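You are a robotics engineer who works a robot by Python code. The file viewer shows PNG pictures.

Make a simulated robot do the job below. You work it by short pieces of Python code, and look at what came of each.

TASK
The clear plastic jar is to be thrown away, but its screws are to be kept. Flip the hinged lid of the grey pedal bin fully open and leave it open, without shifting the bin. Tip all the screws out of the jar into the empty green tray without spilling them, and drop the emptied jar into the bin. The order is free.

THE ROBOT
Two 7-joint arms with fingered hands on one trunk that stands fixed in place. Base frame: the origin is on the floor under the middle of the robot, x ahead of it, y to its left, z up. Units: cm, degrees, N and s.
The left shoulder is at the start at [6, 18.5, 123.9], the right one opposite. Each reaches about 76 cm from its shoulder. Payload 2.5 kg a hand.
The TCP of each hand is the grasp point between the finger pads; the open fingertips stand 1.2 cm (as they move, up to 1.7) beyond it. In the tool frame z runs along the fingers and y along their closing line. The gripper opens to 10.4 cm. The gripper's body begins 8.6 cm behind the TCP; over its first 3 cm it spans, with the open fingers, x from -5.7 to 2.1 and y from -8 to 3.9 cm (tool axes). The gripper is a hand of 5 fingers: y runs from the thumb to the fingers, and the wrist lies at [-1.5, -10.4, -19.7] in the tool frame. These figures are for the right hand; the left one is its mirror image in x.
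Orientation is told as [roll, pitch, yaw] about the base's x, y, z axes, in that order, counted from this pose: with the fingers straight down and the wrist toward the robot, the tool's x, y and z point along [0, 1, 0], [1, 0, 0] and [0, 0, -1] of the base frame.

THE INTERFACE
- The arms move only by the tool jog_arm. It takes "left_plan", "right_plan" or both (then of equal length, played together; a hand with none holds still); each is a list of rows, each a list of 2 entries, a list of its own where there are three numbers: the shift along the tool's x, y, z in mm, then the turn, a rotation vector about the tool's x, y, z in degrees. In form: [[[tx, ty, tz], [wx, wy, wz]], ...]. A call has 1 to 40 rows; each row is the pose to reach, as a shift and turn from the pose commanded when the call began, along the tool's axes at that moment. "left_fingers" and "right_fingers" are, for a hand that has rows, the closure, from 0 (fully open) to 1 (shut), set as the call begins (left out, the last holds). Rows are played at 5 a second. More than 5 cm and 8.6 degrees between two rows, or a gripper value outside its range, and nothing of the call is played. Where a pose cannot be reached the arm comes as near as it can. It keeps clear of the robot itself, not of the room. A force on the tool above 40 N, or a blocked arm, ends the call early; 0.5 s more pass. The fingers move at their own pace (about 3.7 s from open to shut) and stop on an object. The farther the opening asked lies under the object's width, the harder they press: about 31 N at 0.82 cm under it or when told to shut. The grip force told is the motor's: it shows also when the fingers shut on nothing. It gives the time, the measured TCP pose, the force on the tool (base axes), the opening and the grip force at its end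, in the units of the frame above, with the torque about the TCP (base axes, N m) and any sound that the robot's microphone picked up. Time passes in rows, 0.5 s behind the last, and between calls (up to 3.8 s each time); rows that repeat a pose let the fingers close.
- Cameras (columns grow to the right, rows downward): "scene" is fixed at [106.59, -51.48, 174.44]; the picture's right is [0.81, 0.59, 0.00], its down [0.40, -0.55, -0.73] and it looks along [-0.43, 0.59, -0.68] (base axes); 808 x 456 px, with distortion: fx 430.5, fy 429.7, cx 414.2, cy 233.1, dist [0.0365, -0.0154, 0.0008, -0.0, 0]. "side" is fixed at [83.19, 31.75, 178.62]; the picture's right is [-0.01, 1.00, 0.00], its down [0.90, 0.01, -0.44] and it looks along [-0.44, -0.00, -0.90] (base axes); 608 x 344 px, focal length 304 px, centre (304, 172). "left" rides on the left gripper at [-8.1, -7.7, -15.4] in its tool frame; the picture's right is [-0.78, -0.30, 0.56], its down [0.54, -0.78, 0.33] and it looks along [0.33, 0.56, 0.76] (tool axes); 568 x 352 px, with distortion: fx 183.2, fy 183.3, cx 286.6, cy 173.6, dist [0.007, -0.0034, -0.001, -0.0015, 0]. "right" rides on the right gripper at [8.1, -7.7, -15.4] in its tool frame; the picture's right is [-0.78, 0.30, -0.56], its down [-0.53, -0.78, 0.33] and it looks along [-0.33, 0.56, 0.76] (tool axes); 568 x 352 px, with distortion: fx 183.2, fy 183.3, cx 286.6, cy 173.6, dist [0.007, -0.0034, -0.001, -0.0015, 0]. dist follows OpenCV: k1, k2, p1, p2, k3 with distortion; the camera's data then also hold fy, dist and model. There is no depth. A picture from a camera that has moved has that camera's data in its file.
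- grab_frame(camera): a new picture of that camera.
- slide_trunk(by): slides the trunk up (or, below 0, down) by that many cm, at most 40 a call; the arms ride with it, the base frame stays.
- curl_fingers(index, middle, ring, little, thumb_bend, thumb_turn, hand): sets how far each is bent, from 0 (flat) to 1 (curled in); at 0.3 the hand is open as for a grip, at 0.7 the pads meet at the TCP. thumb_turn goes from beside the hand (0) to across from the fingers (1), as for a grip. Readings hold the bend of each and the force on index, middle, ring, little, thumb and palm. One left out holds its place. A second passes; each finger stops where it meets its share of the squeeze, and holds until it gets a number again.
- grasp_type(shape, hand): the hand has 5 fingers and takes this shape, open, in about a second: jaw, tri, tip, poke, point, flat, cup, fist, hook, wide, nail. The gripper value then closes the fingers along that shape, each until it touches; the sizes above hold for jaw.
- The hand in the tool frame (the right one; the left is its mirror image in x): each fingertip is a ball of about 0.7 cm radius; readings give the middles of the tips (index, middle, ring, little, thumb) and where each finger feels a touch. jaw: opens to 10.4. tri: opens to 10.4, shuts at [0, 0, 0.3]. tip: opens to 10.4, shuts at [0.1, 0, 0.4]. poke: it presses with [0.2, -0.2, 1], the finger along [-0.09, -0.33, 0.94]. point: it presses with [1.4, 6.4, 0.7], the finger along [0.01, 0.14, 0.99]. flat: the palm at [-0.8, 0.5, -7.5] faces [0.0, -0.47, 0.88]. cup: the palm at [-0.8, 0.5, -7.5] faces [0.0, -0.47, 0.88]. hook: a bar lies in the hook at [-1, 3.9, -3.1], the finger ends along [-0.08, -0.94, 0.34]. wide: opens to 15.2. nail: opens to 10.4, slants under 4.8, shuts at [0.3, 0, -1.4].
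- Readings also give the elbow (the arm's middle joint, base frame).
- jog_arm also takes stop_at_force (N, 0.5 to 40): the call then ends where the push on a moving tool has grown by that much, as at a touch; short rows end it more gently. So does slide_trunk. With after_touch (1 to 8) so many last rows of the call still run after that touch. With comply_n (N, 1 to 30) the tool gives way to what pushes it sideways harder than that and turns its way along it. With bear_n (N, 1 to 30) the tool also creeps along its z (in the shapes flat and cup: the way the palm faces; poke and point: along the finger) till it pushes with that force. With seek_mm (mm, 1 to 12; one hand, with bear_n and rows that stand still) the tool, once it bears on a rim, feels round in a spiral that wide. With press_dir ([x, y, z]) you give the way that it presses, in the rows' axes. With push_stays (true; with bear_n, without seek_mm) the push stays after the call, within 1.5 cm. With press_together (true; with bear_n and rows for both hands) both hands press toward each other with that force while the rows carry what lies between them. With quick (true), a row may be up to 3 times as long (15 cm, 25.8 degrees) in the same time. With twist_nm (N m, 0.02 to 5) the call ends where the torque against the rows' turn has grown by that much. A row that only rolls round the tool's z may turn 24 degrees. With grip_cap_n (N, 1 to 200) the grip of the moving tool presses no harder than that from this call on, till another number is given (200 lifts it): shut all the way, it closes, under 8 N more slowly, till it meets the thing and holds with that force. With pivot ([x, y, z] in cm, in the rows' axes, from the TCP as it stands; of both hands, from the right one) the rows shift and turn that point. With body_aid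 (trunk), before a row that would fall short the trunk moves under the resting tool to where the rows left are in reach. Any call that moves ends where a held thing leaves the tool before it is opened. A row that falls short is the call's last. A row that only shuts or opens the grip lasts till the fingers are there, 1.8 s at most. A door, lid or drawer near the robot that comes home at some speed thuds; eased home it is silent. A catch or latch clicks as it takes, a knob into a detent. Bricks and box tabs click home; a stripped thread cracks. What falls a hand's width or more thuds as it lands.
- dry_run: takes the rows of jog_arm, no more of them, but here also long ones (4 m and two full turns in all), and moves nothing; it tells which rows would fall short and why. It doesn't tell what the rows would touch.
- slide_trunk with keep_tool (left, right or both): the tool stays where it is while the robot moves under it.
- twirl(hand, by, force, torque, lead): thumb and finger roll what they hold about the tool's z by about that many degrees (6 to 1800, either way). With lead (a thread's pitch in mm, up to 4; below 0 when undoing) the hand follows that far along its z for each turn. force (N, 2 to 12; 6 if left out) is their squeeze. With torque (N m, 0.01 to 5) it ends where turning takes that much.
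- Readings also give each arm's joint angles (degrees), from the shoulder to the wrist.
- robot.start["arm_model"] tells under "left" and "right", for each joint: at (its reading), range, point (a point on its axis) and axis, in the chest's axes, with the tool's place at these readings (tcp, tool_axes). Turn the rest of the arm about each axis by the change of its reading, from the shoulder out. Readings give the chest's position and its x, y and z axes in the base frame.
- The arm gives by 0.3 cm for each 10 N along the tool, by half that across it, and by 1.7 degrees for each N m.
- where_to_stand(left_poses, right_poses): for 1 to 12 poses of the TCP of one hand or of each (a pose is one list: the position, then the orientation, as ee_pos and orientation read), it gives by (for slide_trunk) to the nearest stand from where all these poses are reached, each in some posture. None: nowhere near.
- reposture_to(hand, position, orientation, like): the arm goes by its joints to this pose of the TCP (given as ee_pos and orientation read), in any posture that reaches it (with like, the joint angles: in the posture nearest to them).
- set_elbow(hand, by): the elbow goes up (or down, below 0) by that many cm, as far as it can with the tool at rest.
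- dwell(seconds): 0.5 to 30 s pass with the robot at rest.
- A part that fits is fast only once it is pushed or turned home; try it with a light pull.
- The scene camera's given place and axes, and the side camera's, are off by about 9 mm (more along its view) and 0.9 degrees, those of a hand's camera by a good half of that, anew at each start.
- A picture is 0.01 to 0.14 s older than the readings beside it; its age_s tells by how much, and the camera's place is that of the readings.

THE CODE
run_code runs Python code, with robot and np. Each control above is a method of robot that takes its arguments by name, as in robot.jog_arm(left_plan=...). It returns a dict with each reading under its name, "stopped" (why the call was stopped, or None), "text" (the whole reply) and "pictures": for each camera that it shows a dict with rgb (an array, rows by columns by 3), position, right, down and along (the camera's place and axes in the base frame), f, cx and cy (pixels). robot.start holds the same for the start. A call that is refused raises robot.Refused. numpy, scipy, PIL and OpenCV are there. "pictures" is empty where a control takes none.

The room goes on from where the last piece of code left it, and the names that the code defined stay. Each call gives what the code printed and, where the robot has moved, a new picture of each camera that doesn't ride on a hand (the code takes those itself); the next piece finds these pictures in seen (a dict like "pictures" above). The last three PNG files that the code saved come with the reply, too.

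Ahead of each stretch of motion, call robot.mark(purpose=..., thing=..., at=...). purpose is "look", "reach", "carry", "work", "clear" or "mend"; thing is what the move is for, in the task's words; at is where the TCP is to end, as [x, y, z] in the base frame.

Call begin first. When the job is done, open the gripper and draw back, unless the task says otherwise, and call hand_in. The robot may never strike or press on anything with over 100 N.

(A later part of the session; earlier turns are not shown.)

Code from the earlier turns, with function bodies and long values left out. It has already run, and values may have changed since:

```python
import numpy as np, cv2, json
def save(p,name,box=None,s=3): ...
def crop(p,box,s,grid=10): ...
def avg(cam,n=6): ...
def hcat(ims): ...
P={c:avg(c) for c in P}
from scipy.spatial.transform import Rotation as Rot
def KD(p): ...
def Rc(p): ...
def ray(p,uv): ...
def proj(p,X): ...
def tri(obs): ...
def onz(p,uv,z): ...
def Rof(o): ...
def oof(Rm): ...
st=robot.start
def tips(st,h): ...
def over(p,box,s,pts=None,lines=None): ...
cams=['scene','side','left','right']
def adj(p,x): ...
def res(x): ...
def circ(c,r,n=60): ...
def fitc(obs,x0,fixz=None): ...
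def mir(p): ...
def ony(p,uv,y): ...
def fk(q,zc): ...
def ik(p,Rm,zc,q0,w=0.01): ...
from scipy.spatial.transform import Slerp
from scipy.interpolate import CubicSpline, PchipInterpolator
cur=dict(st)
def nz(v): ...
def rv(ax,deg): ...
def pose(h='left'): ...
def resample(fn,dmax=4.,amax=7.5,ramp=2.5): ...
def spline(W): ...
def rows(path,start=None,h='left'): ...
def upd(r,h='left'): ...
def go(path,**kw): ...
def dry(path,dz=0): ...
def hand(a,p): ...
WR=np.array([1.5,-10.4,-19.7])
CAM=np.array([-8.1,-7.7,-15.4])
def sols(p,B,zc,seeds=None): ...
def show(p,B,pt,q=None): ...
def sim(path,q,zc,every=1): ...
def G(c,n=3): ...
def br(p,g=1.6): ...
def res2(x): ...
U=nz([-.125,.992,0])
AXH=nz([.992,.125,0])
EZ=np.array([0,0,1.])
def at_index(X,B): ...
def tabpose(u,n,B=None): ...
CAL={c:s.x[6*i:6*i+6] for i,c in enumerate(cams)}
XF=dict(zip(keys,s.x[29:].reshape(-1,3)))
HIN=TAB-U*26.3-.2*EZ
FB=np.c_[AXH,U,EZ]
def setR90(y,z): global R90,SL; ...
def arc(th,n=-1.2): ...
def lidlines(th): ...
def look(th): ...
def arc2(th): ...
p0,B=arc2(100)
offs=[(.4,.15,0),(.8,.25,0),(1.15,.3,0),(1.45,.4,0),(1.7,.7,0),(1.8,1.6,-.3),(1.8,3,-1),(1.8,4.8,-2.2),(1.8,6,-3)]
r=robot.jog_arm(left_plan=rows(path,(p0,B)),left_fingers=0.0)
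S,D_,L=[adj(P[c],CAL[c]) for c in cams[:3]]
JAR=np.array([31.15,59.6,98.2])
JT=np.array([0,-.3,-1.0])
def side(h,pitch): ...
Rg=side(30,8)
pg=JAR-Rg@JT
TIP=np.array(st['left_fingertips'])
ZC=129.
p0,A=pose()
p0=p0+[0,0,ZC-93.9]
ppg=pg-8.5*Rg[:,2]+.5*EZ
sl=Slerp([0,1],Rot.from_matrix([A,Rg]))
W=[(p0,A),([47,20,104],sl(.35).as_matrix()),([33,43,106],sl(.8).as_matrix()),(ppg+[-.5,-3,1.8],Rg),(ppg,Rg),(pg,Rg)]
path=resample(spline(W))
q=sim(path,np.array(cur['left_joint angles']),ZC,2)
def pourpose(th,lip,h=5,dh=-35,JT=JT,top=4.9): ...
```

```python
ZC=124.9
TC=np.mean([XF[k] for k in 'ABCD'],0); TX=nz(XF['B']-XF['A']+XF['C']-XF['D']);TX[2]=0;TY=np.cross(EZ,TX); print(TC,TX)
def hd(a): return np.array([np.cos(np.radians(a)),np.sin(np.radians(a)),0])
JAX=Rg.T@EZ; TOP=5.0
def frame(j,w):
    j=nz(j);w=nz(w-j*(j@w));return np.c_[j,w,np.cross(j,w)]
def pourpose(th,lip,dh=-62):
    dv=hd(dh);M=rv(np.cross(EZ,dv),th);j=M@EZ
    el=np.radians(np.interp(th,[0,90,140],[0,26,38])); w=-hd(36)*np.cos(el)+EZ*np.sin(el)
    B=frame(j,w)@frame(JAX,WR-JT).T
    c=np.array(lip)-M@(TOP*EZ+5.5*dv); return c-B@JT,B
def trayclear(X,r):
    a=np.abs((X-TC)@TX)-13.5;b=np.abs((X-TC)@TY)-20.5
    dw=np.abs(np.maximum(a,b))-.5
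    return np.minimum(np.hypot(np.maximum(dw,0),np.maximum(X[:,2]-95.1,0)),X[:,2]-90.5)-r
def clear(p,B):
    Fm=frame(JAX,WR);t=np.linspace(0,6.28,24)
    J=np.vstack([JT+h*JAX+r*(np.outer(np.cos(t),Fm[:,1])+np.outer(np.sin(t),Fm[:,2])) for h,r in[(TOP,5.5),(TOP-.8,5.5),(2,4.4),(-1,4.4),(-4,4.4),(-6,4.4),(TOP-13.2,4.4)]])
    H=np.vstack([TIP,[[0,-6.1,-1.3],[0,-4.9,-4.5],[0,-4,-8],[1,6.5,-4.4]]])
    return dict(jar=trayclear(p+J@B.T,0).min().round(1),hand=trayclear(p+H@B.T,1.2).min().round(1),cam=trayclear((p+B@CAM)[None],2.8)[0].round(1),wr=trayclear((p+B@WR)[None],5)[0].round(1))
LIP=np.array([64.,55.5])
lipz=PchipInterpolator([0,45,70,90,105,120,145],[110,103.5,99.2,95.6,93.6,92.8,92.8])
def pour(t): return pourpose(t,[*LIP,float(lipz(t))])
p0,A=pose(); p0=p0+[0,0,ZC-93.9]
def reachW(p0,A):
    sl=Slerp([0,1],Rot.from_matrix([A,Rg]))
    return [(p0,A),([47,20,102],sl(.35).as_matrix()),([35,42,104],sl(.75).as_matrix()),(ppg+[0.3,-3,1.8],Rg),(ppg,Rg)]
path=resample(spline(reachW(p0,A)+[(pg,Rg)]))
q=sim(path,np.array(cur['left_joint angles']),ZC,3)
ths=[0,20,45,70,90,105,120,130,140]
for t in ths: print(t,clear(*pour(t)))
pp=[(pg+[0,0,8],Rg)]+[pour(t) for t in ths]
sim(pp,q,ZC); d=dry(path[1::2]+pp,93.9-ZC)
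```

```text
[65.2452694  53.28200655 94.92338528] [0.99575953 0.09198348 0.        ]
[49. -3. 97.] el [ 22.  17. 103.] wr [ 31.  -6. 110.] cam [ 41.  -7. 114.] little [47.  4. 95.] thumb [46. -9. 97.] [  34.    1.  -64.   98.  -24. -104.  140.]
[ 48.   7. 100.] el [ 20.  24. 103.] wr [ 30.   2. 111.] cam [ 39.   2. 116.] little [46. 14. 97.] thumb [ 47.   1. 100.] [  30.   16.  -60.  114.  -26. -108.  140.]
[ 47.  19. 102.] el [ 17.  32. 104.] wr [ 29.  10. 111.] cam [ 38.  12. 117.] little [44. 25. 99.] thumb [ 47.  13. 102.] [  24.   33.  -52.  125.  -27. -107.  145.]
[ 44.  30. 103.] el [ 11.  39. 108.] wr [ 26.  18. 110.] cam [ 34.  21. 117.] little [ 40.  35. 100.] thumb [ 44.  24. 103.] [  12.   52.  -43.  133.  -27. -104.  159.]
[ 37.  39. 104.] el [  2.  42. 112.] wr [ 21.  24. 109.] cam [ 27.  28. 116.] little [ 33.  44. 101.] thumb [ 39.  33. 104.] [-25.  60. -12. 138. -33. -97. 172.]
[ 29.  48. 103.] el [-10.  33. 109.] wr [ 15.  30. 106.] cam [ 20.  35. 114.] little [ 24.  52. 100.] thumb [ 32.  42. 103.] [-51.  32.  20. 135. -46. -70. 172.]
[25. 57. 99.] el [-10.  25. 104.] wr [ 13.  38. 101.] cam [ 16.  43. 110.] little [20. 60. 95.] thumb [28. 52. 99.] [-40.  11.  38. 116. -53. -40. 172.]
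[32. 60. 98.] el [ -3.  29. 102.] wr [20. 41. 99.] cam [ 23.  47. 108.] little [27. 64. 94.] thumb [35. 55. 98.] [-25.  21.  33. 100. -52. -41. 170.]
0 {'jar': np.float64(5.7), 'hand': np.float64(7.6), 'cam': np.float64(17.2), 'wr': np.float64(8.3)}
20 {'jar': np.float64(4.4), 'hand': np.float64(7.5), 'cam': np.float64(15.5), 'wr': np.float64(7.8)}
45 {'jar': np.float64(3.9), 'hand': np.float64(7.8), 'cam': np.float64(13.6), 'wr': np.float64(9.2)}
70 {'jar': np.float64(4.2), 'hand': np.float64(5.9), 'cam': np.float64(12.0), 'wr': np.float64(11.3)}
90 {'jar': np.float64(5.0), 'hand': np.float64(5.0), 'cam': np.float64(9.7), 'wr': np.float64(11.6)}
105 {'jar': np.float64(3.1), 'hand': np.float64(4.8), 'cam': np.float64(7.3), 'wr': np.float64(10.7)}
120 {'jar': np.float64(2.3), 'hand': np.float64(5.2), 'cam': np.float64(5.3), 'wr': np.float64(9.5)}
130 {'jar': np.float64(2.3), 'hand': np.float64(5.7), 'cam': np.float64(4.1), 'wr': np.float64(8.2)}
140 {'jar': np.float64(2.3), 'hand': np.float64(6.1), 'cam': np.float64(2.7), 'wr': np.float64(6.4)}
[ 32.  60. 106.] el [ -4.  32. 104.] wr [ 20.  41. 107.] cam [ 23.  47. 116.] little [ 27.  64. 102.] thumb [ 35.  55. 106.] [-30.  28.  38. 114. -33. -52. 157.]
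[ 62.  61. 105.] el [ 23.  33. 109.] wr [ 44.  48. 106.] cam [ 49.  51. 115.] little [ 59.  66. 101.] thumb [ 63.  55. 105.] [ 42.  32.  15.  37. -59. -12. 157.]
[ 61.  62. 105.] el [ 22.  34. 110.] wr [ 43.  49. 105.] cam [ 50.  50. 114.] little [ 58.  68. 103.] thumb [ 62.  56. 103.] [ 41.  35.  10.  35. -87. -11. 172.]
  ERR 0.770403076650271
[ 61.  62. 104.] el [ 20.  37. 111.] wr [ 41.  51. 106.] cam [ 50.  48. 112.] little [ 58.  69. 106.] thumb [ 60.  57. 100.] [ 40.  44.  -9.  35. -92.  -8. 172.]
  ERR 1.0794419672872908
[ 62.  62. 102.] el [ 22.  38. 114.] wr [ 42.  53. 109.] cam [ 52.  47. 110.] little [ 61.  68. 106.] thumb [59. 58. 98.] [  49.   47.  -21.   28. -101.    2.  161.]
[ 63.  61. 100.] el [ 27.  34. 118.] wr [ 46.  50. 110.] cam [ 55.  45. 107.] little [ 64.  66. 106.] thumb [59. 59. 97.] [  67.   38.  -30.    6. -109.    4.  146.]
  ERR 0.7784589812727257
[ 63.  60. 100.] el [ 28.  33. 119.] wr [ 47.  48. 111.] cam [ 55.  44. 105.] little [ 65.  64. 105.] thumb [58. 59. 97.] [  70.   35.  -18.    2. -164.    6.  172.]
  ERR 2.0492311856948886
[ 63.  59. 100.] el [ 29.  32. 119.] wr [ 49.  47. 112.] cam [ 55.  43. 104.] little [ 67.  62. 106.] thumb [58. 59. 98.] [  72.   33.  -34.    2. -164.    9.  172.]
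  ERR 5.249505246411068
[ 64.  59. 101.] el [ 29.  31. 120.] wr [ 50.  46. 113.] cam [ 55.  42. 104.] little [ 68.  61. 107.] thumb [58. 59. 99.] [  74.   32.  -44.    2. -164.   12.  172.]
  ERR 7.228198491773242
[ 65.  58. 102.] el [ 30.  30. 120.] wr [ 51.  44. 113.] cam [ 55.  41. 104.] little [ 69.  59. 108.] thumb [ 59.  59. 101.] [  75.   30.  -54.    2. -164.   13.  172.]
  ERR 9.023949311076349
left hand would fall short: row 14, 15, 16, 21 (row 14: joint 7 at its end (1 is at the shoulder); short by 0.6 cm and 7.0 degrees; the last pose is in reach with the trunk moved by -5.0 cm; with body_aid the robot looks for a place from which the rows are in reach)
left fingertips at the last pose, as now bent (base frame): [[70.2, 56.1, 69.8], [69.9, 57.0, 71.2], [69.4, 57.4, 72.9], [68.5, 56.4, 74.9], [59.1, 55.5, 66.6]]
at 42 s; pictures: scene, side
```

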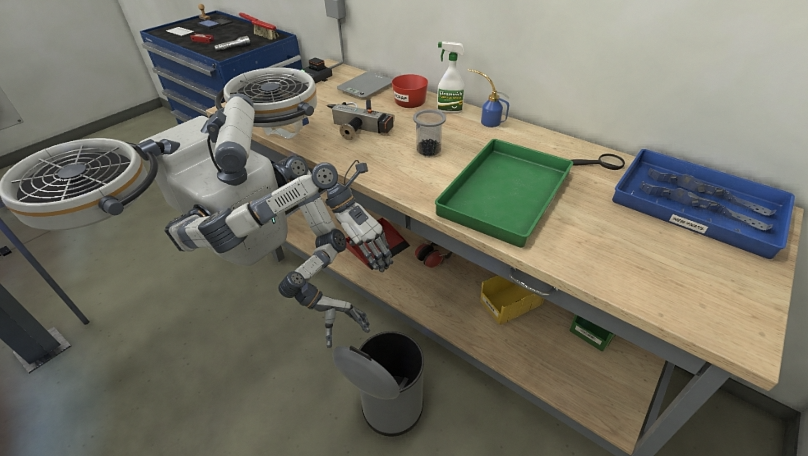

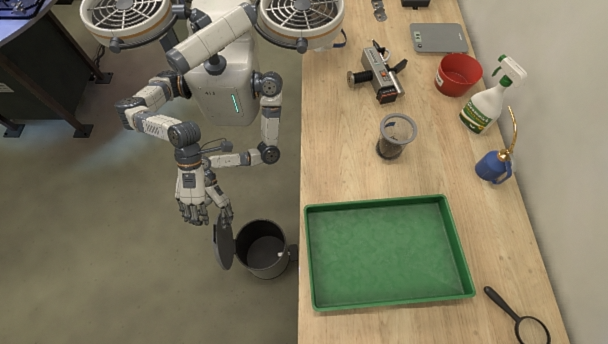

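```python
def pourpose(th,lip,dh=-55):
    dv=hd(dh);M=rv(np.cross(EZ,dv),th);j=M@EZ
    el=np.radians(np.interp(th,[0,45,90,140],[0,22,28,35])); w=-hd(np.interp(th,[0,140],[22,38]))*np.cos(el)+EZ*np.sin(el)
    B=frame(j,w)@frame(JAX,WR-JT).T
    c=np.array(lip)-M@(TOP*EZ+5.5*dv); return c-B@JT,B
lipz=PchipInterpolator([0,45,70,90,105,120,145],[111,104.5,99.8,96,93.8,93,93.3])
LIP=np.array([60.5,51.])
for t in ths: print(t,{k:float(v) for k,v in clear(*pour(t)).items()})
pp=[(pg+[0,0,8],Rg)]+[pour(t) for t in ths]
sim(pp,q,ZC); d=dry(path[1::2]+pp,93.9-ZC); d=dry(path[1::2]+pp,93.9-ZC+4)
```

```text
0 {'jar': 2.9, 'hand': 7.3, 'cam': 19.6, 'wr': 11.6}
20 {'jar': 2.3, 'hand': 8.1, 'cam': 19.3, 'wr': 12.8}
45 {'jar': 1.5, 'hand': 5.8, 'cam': 18.3, 'wr': 15.6}
70 {'jar': 1.5, 'hand': 3.4, 'cam': 14.8, 'wr': 15.9}
90 {'jar': 2.3, 'hand': 1.8, 'cam': 10.4, 'wr': 13.8}
105 {'jar': 3.3, 'hand': 1.4, 'cam': 6.8, 'wr': 11.5}
120 {'jar': 2.5, 'hand': 2.0, 'cam': 3.7, 'wr': 9.4}
130 {'jar': 2.5, 'hand': 2.6, 'cam': 1.5, 'wr': 7.8}
140 {'jar': 2.7, 'hand': 3.3, 'cam': -0.8, 'wr': 6.0}
[ 32.  60. 106.] el [ -4.  32. 104.] wr [ 20.  41. 107.] cam [ 23.  47. 116.] little [ 27.  64. 102.] thumb [ 35.  55. 106.] [-30.  28.  38. 114. -33. -52. 157.]
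[ 58.  56. 106.] el [ 13.  38. 108.] wr [ 38.  47. 107.] cam [ 43.  50. 116.] little [ 56.  62. 102.] thumb [ 58.  50. 106.] [ 17.  48.   1.  67. -17. -16. 148.]
[ 58.  57. 105.] el [ 12.  40. 110.] wr [ 37.  48. 108.] cam [ 45.  48. 116.] little [ 55.  64. 104.] thumb [ 57.  51. 104.] [ 16.  55.  -7.  68. -19. -20. 140.]
[ 57.  57. 104.] el [ 12.  43. 115.] wr [ 37.  49. 111.] cam [ 47.  46. 116.] little [ 55.  64. 105.] thumb [ 55.  52. 102.] [ 25.  67. -28.  68.  -4. -21. 119.]
[ 57.  57. 103.] el [ 14.  43. 116.] wr [ 40.  47. 112.] cam [ 50.  43. 113.] little [ 57.  63. 106.] thumb [54. 53. 99.] [ 37.  67. -41.  69.   5. -31.  90.]
[ 58.  56. 101.] el [ 17.  41. 116.] wr [ 43.  43. 111.] cam [ 52.  39. 108.] little [ 59.  61. 106.] thumb [54. 53. 97.] [ 45.  61. -49.  67.   1. -42.  73.]
[ 59.  54. 100.] el [ 20.  39. 115.] wr [ 45.  40. 110.] cam [ 54.  37. 105.] little [ 60.  59. 106.] thumb [54. 52. 97.] [ 49.  54. -54.  63.  -5. -49.  64.]
[ 60.  53. 100.] el [ 22.  37. 114.] wr [ 48.  37. 109.] cam [ 56.  35. 101.] little [ 62.  56. 106.] thumb [55. 52. 97.] [ 53.  47. -59.  58. -12. -55.  56.]
[ 61.  52. 100.] el [ 24.  36. 114.] wr [ 49.  34. 107.] cam [56. 34. 99.] little [ 64.  54. 107.] thumb [55. 51. 97.] [ 56.  43. -63.  53. -17. -58.  51.]
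[ 61.  51. 100.] el [ 25.  34. 113.] wr [ 50.  33. 106.] cam [56. 33. 97.] little [ 65.  52. 107.] thumb [56. 51. 98.] [ 57.  39. -67.  48. -22. -59.  48.]
every row is in reach
left fingertips at the last pose, as now bent (base frame): [[66.7, 51.9, 70.5], [66.3, 52.7, 72.0], [65.7, 53.1, 73.6], [64.7, 51.9, 75.5], [55.8, 50.8, 66.7]]
every row is in reach
left fingertips at the last pose, as now bent (base frame): [[66.7, 51.9, 74.5], [66.3, 52.7, 75.9], [65.7, 53.1, 77.6], [64.7, 51.9, 79.5], [55.8, 50.8, 70.7]]
at 45 s; pictures: scene, side
```

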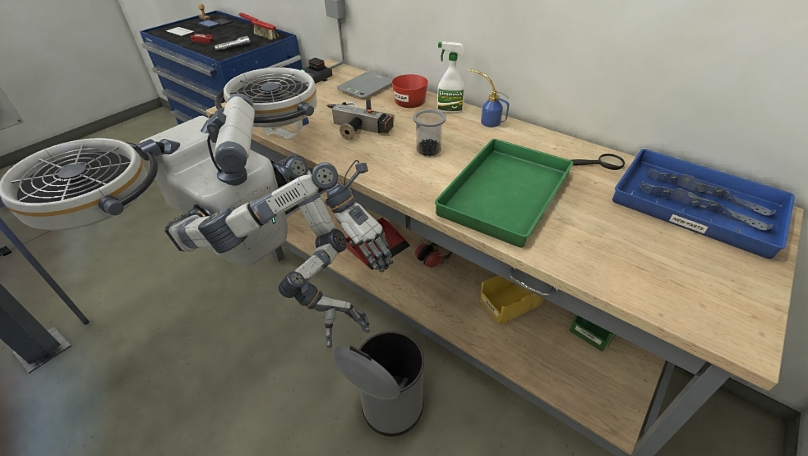

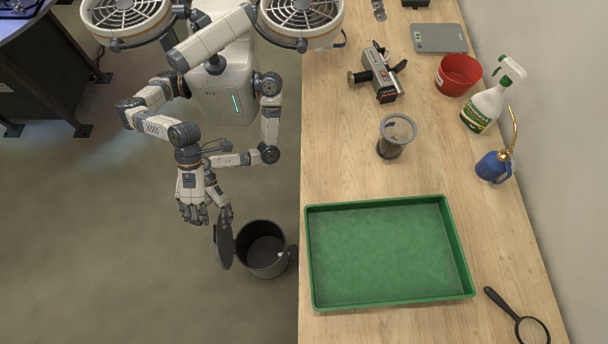

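```python
robot.mark(purpose='reach',thing='clear plastic jar',at=pg.round(1).tolist())
r=robot.slide_trunk(by=30); cur.update(r); print(r['stopped'],r['chest position'],r['left_ee_pos'])
r=robot.grasp_type(shape='wide',hand='left'); cur.update(r); print(r['left_fingertips'])
ZC=cur['chest position'][2]
path=resample(spline(reachW(*pose())))
if 'every row' in dry(path+[(pg,Rg)])['text']:
    go(path,left_fingers=0.1)
    jl=lambda c=JAR[:2]:[circ([*c,103],5.5),circ([*c,90.2],4.3),circ([*c,98.2],4.35)]
    l4=avg('left')
    over(adj(l4,CAL['left']),(150,40,520,352),3,tips(cur,'left'),jl()).save('a.png')
    hcat([over(G('scene'),(340,80,470,180),6,tips(cur,'left'),jl()),over(G('side'),(320,60,440,180),6,tips(cur,'left'),jl())]).save('b.png')
```

```text
None [0.02, 0.02, 123.72] [48.52, -4.75, 95.45]
[[-0.59, 8.21, -1.35], [1.16, 8.19, -1.27], [2.8, 8.12, -1.48], [4.5, 7.54, -3.44], [0.14, -8.26, -1.47]]
every row is in reach
left fingertips at the last pose, as now bent (base frame): [[26.3, 66.7, 98.8], [26.1, 66.7, 97.1], [25.7, 66.3, 95.4], [24.2, 64.7, 94.0], [34.4, 52.4, 98.1]]
time: 55.7
left_ee_pos: [23.96, 56.03, 99.76]
left_orientation: [-82.1, 0.2, 120.3]
left_ft_force: [0.2, -0.3, -0.3]
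left_wrist_torque: [-0.03, -0.01, 0.0]
left_grip_width: 13.69
left_grip_force: 0.0
left_shape: wide
left_bend: [0.21, 0.21, 0.19, 0.09, 0.0, 1.0]
left_finger forces: [0.0, 0.0, 0.0, 0.0, 0.1, 0.0]
left_fingertips: [[-0.56, 7.49, -0.83], [1.04, 7.55, -0.78], [2.83, 7.7, -0.91], [4.37, 7.13, -3.22], [-0.04, -7.55, -0.8]]
left_joint angles: [-42.2, 10.4, 38.4, 119.3, -50.8, -41.2, 170.6]
left_elbow: [-10.35, 24.55, 103.22]
left joints allow a turn about the tool's z of: [10.0, -140.0]
trunk travel left (down, up): [-63.4, 30.6]
chest position: [-0.03, 0.05, 123.94]
chest axes: [[1.0, 0.0, 0.0], [0.0, 1.0, 0.0], [0.0, 0.0, 1.0]]
at 56 s; pictures: scene, side, a.png, b.png
```

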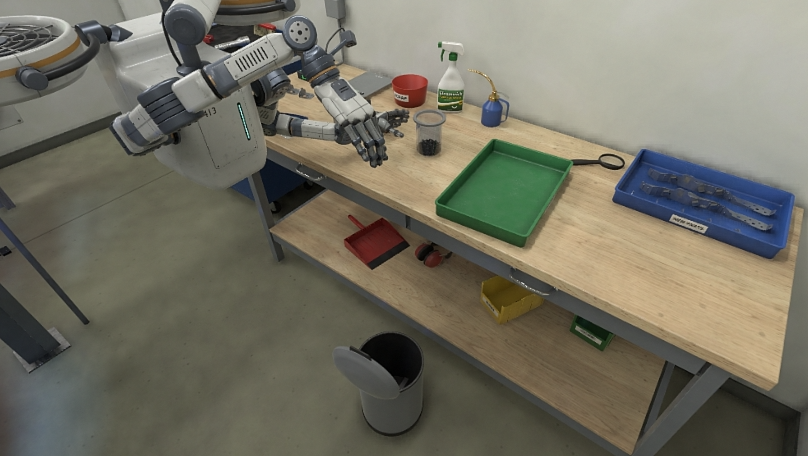

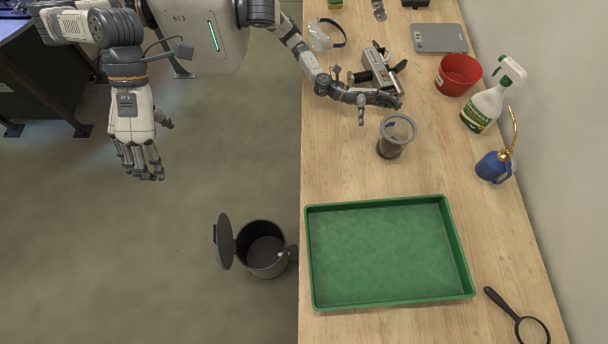

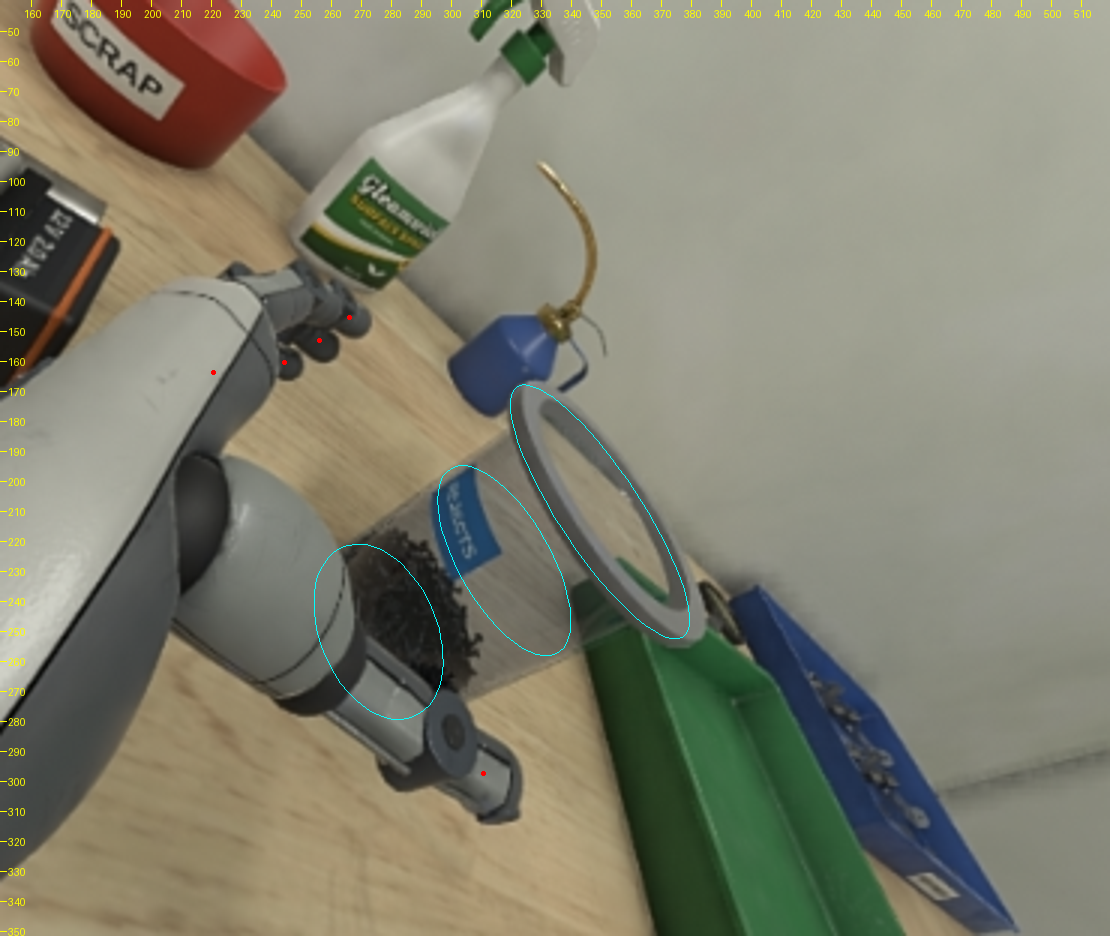

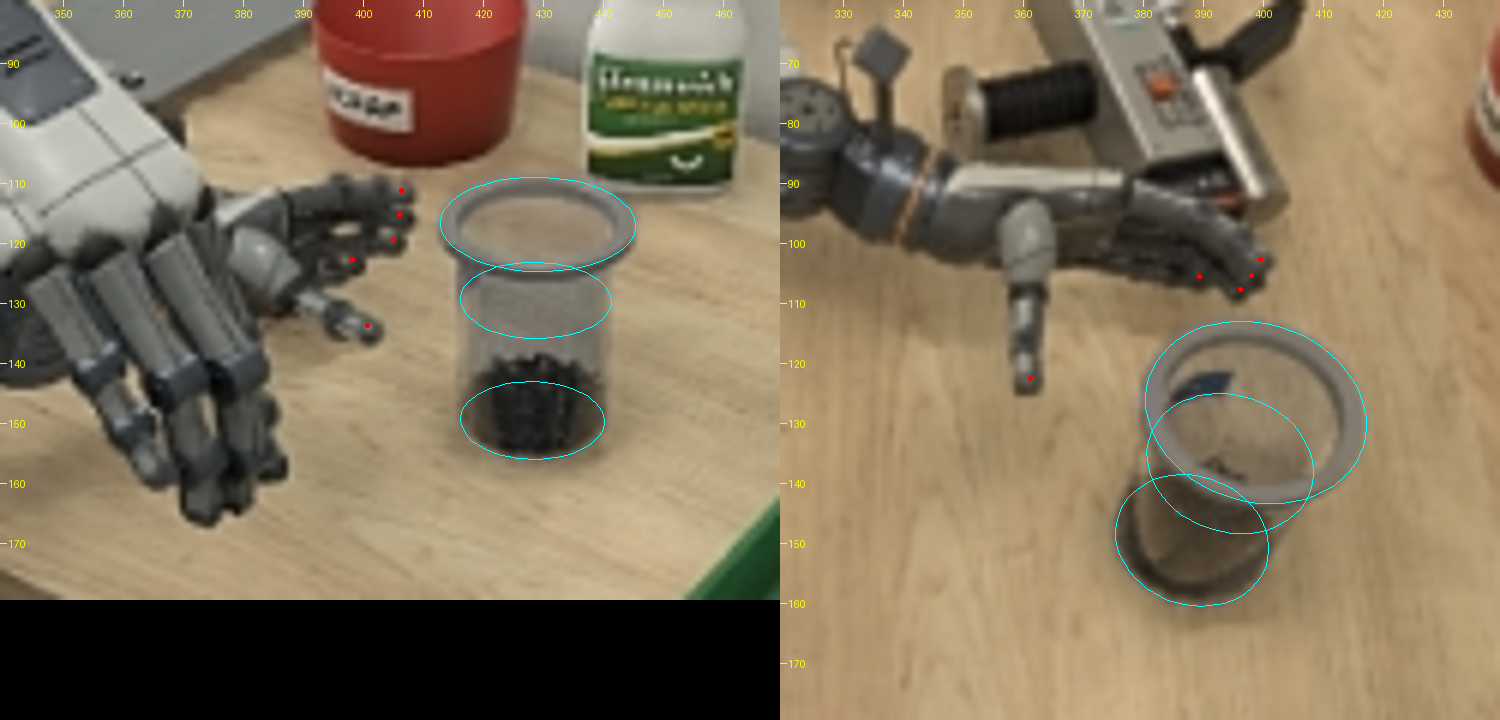

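```python
JAR=np.array([31.25,59.45,98.2]); JT=np.array([0,-.2,-1.1]); pg=JAR-Rg@JT
path=resample(spline([pose(),(pg,Rg)]),dmax=2,ramp=2)
r=robot.jog_arm(left_plan=rows(path)); cur.update(r); print(r['left_finger forces'],r['left_ft_force'],r['stopped'])
if max(r['left_finger forces'])<2:
    r=robot.jog_arm(left_plan=[[[0,0,0],[0,0,0]]]*4,left_fingers=1.0,grip_cap_n=20); upd(r)
over(G('left'),(150,100,520,352),3,tips(cur,'left'),jl(JAR[:2])).save('a.png')
hcat([over(G('scene'),(360,80,470,180),7,tips(cur,'left'),jl(JAR[:2])),over(G('side'),(330,80,440,180),7,tips(cur,'left'),jl(JAR[:2]))]).save('b.png')
```

```text
[0.0, 0.1, 0.1, 0.0, 0.1, 0.0] [0.3, -0.6, 0.1] None
time: 60.9
left_ee_pos: [32.28, 60.0, 98.1]
left_orientation: [-82.2, -0.2, 120.0]
left_ft_force: [-0.4, 1.0, -0.4]
left_mean force: [-0.14, 0.12, 0.15]
left_wrist_torque: [0.17, -0.05, 0.03]
left_grip_width: 8.82
left_grip_force: 20.0
left_shape: wide
left_bend: [0.33, 0.4, 0.4, 0.35, 0.35, 0.98]
left_finger forces: [19.0, 9.9, 3.3, 0.0, 30.5, 0.0]
left_fingertips: [[-0.58, 5.55, 0.43], [1.15, 4.64, 0.4], [2.86, 4.74, -0.03], [4.17, 5.36, -1.66], [0.03, -5.17, 0.31]]
left_touch: [[-0.9, 3.83, -3.71], [1.11, 4.14, 0.28], [2.9, 4.25, -0.01], -, [-0.12, -4.09, -2.57]]
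left_joint angles: [-18.2, 12.9, 40.0, 102.1, -49.8, -34.5, 156.5]
left_elbow: [-0.53, 25.65, 98.81]
left joints allow a turn about the tool's z of: [20.0, -170.0]
trunk travel left (down, up): [-63.4, 30.6]
chest position: [-0.02, -0.07, 123.8]
chest axes: [[1.0, 0.0, 0.0001], [0.0, 1.0, -0.0002], [-0.0001, 0.0002, 1.0]]
at 61 s; pictures: scene, side, a.png, b.png
```

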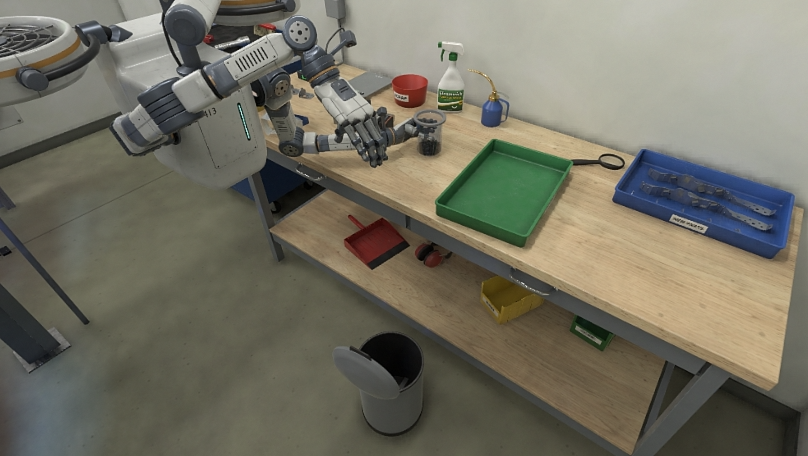

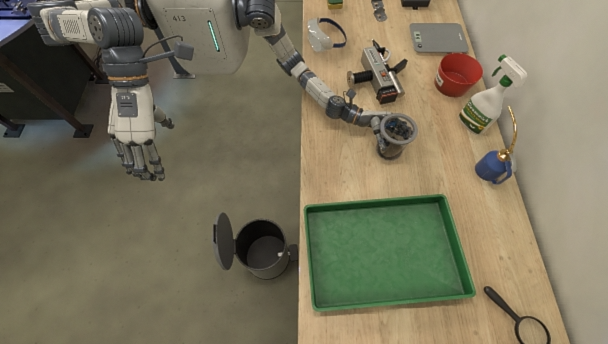

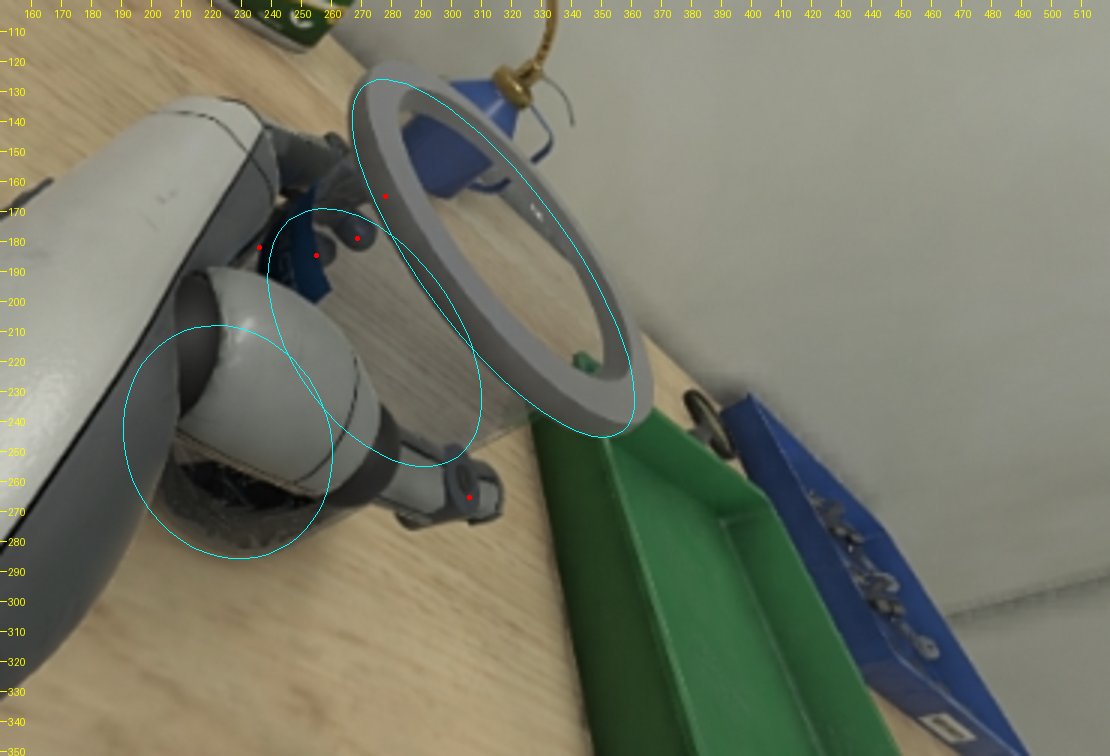

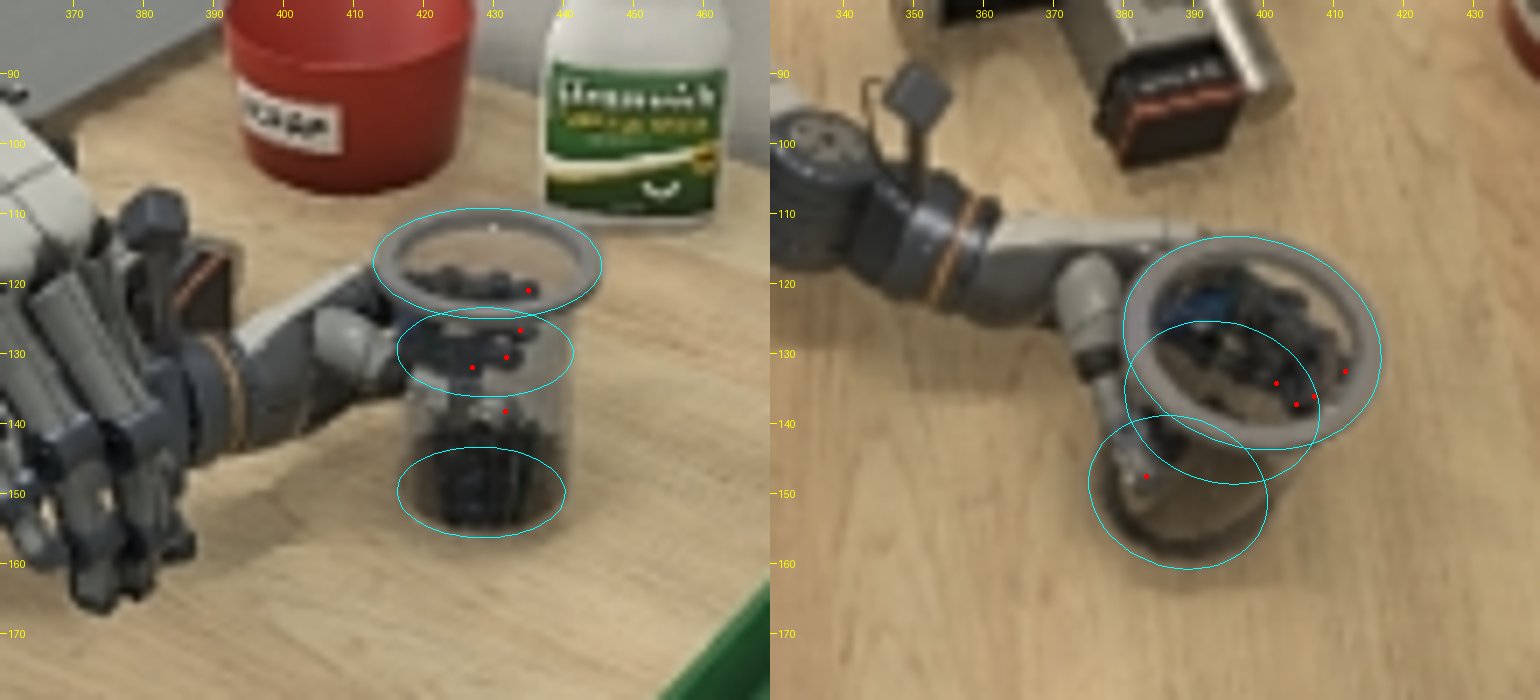

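```python
TOP=5.2
def pourpose(th,lip,dh=-55):
    dv=hd(dh);M=rv(np.cross(EZ,dv),th);j=M@EZ
    el=np.radians(np.interp(th,[0,45,90,140],[0,22,27,36])); w=-hd(np.interp(th,[0,110,140],[22,33,33]))*np.cos(el)+EZ*np.sin(el)
    B=frame(j,w)@frame(JAX,WR-JT).T
    c=np.array(lip)-M@(TOP*EZ+5.6*dv); return c-B@JT,B
lipz=PchipInterpolator([0,45,70,90,105,120,130,145],[112,105.5,100.4,96.2,94,93.2,93.4,95])
LIP=np.array([62,51.])
robot.mark(purpose='carry',thing='clear plastic jar',at=pour(45)[0].round(1).tolist())
p0,A=pose()
go(resample(spline([(p0,A),(p0+[0.3,0,4],Rg),(p0+[4,-.5,9.5],side(25,8))]),dmax=2,ramp=3))
TIP=np.array(cur['left_fingertips'])
def jarlines():
    p,B=pose();Fm=frame(JAX,WR);t=np.linspace(0,2*np.pi,50)
    return [p+(JT+h*JAX+r*(np.outer(np.cos(t),Fm[:,1])+np.outer(np.sin(t),Fm[:,2])))@B.T for h,r in[(TOP,5.6),(-8,4.4)]]
def lookjar():
    over(G('left'),(120,40,568,352),3,None,jarlines()).save('a.png')
    hcat([over(G('scene'),(380,60,590,255),4,None,jarlines()),over(G('side'),(285,90,495,325),4,None,jarlines())]).save('b.png')
lookjar()
for t in ths: print(t,{k:float(v) for k,v in clear(*pour(t)).items()})
pp=[pour(t) for t in ths[1:]]
sim(pp,np.array(cur['left_joint angles']),123.9); d=dry(pp)
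```

```text
time: 63.0
left_ee_pos: [36.31, 59.71, 107.43]
left_orientation: [-81.8, 0.2, 114.9]
left_ft_force: [-0.2, 0.1, -4.3]
left_wrist_torque: [0.01, -0.05, 0.0]
left_grip_width: 8.75
left_grip_force: 19.9
left_shape: wide
left_bend: [0.33, 0.41, 0.4, 0.38, 0.35, 0.98]
left_finger forces: [17.0, 8.8, 3.0, 2.3, 30.9, 0.1]
left_fingertips: [[-0.48, 5.38, 0.36], [1.21, 4.54, 0.41], [2.85, 4.57, 0.03], [4.23, 4.86, -1.48], [0.03, -5.17, 0.31]]
left_touch: [[-0.67, 4.31, -1.95], [1.2, 4.07, 0.46], [2.83, 4.09, 0.0], [4.32, 3.57, -3.05], [-0.1, -4.37, -2.58]]
left_joint angles: [-17.4, 25.7, 39.5, 113.5, -25.2, -48.4, 138.0]
left_elbow: [0.35, 31.37, 100.8]
left joints allow a turn about the tool's z of: [50.0, -130.0]
trunk travel left (down, up): [-63.4, 30.6]
chest position: [-0.0, -0.04, 123.81]
chest axes: [[1.0, 0.0, -0.0002], [0.0, 1.0, -0.0004], [0.0002, 0.0004, 1.0]]
0 {'jar': 4.4, 'hand': 9.0, 'cam': 19.9, 'wr': 12.4}
20 {'jar': 3.8, 'hand': 9.5, 'cam': 19.8, 'wr': 13.8}
45 {'jar': 3.2, 'hand': 7.5, 'cam': 19.0, 'wr': 16.2}
70 {'jar': 2.8, 'hand': 5.0, 'cam': 15.2, 'wr': 15.6}
90 {'jar': 3.1, 'hand': 3.2, 'cam': 10.5, 'wr': 13.2}
105 {'jar': 3.6, 'hand': 2.9, 'cam': 7.1, 'wr': 11.1}
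120 {'jar': 2.8, 'hand': 3.4, 'cam': 4.0, 'wr': 9.1}
130 {'jar': 3.0, 'hand': 4.1, 'cam': 1.8, 'wr': 7.8}
140 {'jar': 3.8, 'hand': 5.2, 'cam': 0.1, 'wr': 6.6}
[ 59.  57. 106.] el [ 14.  39. 109.] wr [ 39.  48. 109.] cam [ 46.  48. 117.] little [ 57.  63. 104.] thumb [ 58.  52. 105.] [ 21.  51.  -2.  66.  -5. -20. 118.]
[ 59.  57. 105.] el [ 14.  42. 114.] wr [ 39.  50. 112.] cam [ 48.  46. 117.] little [ 57.  64. 106.] thumb [ 57.  53. 103.] [ 29.  64. -23.  66.  10. -21.  98.]
[ 59.  57. 103.] el [ 16.  42. 115.] wr [ 41.  47. 113.] cam [ 51.  43. 113.] little [ 58.  63. 106.] thumb [ 56.  54. 100.] [ 39.  63. -35.  66.  10. -32.  78.]
[ 60.  56. 101.] el [ 18.  40. 114.] wr [ 44.  43. 111.] cam [ 54.  39. 108.] little [ 60.  61. 105.] thumb [56. 54. 98.] [ 45.  57. -42.  63.   1. -41.  66.]
[ 60.  55. 100.] el [ 21.  38. 113.] wr [ 47.  40. 110.] cam [ 56.  37. 105.] little [ 61.  59. 105.] thumb [56. 53. 97.] [ 50.  51. -48.  59.  -6. -48.  58.]
[ 61.  53. 100.] el [ 23.  36. 113.] wr [ 49.  37. 109.] cam [ 57.  35. 102.] little [ 63.  56. 106.] thumb [57. 52. 97.] [ 54.  44. -53.  53. -14. -53.  51.]
[ 62.  52. 101.] el [ 25.  35. 113.] wr [ 50.  35. 108.] cam [ 57.  34. 100.] little [ 64.  54. 107.] thumb [58. 52. 98.] [ 56.  40. -57.  50. -20. -55.  48.]
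[ 63.  51. 101.] el [ 25.  34. 113.] wr [ 51.  33. 107.] cam [57. 33. 98.] little [ 66.  52. 107.] thumb [58. 51. 99.] [ 57.  38. -61.  47. -26. -56.  45.]
every row is in reach
left fingertips at the last pose, as now bent (base frame): [[68.0, 51.9, 103.0], [66.6, 52.5, 104.1], [66.0, 52.8, 105.6], [65.6, 52.0, 107.6], [58.1, 51.2, 99.3]]
at 63 s; pictures: scene, side, a.png, b.png
```

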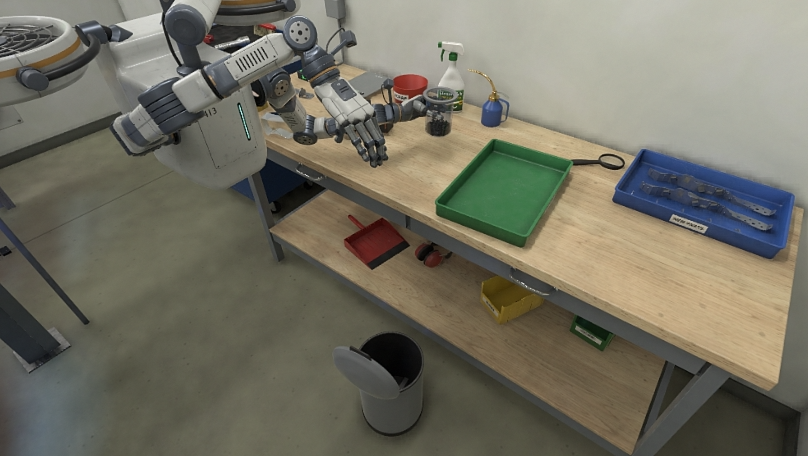

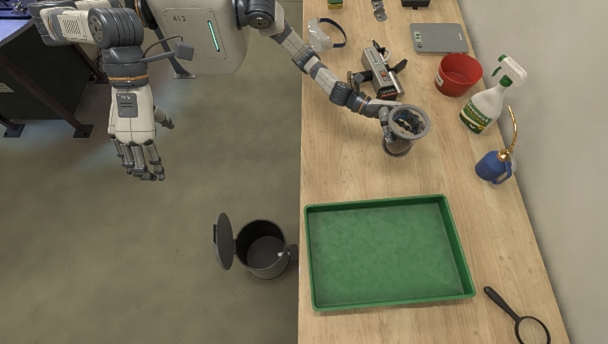

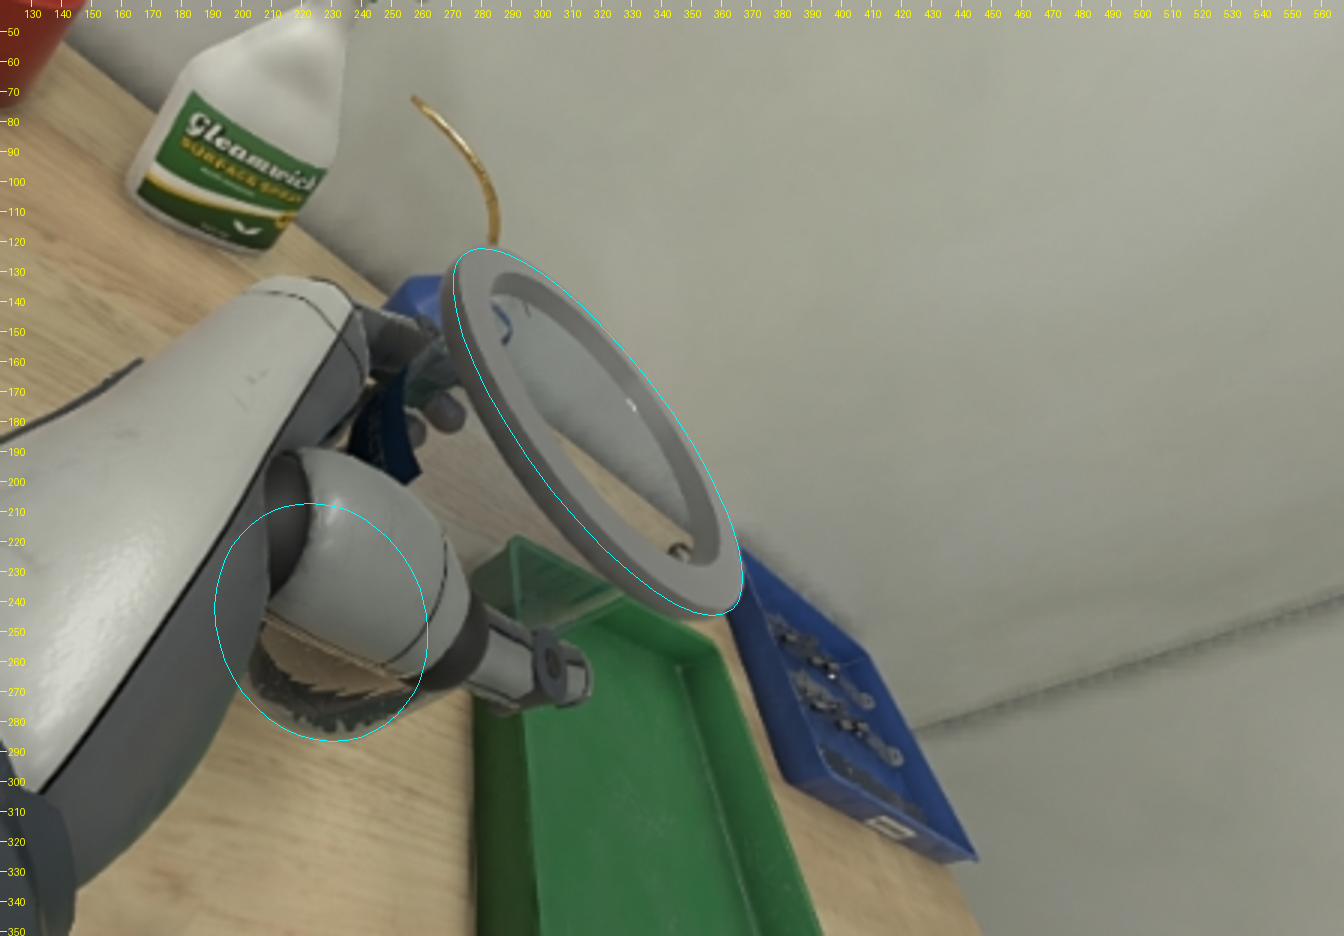

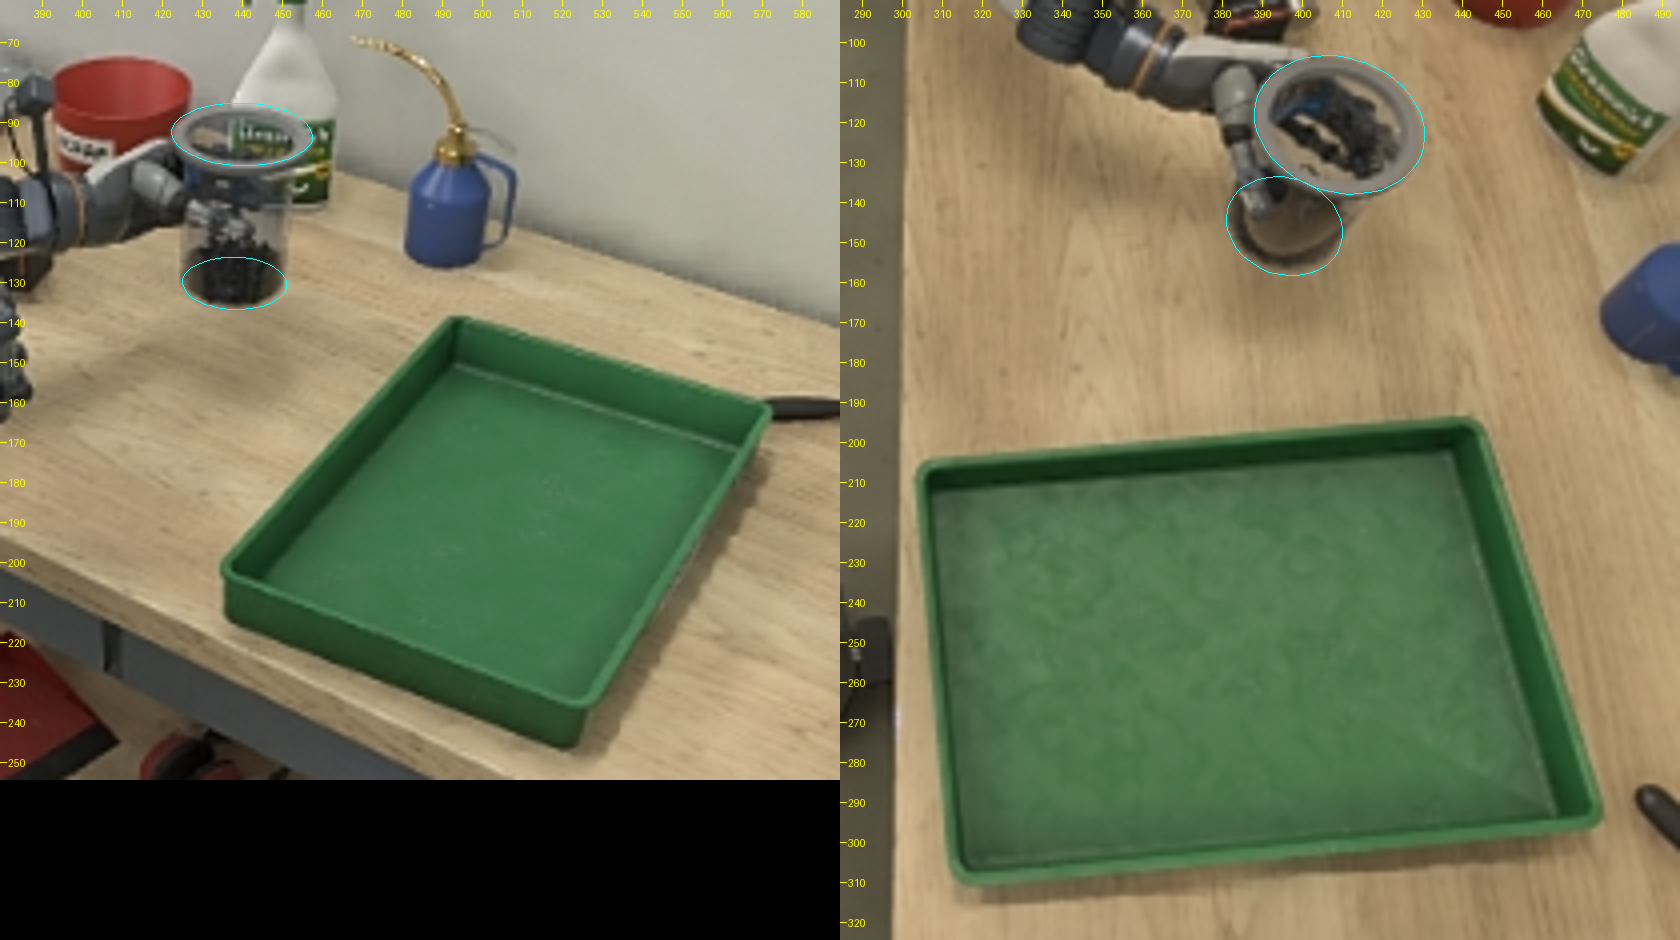

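```python
p0,A=pose()
pm,Bm=pour(15)
W=[(p0,A),(pm+[-7,.5,.8],Bm),pour(35),pour(48),pour(60)]
path=resample(spline(W),dmax=3,amax=5.5,ramp=3)
print(len(path),min(min(clear(*x).values()) for x in path))
if 'every row' in dry(path)['text'] and min(min(clear(*x).values()) for x in path)>1.8:
    go(path); lookjar()
```

```text
17 2.8
every row is in reach
left fingertips at the last pose, as now bent (base frame): [[61.8, 60.8, 106.8], [60.3, 61.3, 105.6], [59.2, 62.5, 105.4], [57.4, 63.6, 106.0], [56.4, 53.7, 101.1]]
time: 66.9
left_ee_pos: [58.67, 57.25, 104.0]
left_orientation: [-28.1, -31.4, 56.2]
left_ft_force: [-0.8, 0.3, -4.7]
left_wrist_torque: [-0.16, -0.13, 0.02]
left_grip_width: 9.78
left_grip_force: 19.7
left_shape: wide
left_bend: [0.32, 0.41, 0.41, 0.41, 0.35, 0.98]
left_finger forces: [22.9, 6.5, 1.3, 2.5, 34.4, 0.0]
left_fingertips: [[-0.58, 5.5, 0.33], [0.96, 4.46, 0.51], [2.83, 4.49, 0.06], [4.25, 4.65, -1.42], [-0.09, -5.51, 0.25]]
left_touch: [[-0.96, 3.5, -3.65], [1.01, 3.84, 0.51], [2.71, 3.89, -0.07], [4.25, 3.43, -2.69], [-0.21, -4.46, -2.6]]
left_joint angles: [38.9, 66.4, -38.2, 65.8, 10.8, -26.9, 90.6]
left_elbow: [14.51, 42.75, 115.49]
left joints allow a turn about the tool's z of: [60.0, -80.0]
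trunk travel left (down, up): [-63.4, 30.6]
chest position: [0.01, -0.04, 123.81]
chest axes: [[1.0, 0.0, -0.0003], [0.0, 1.0, -0.0004], [0.0003, 0.0004, 1.0]]
at 67 s; pictures: scene, side, a.png, b.png
```

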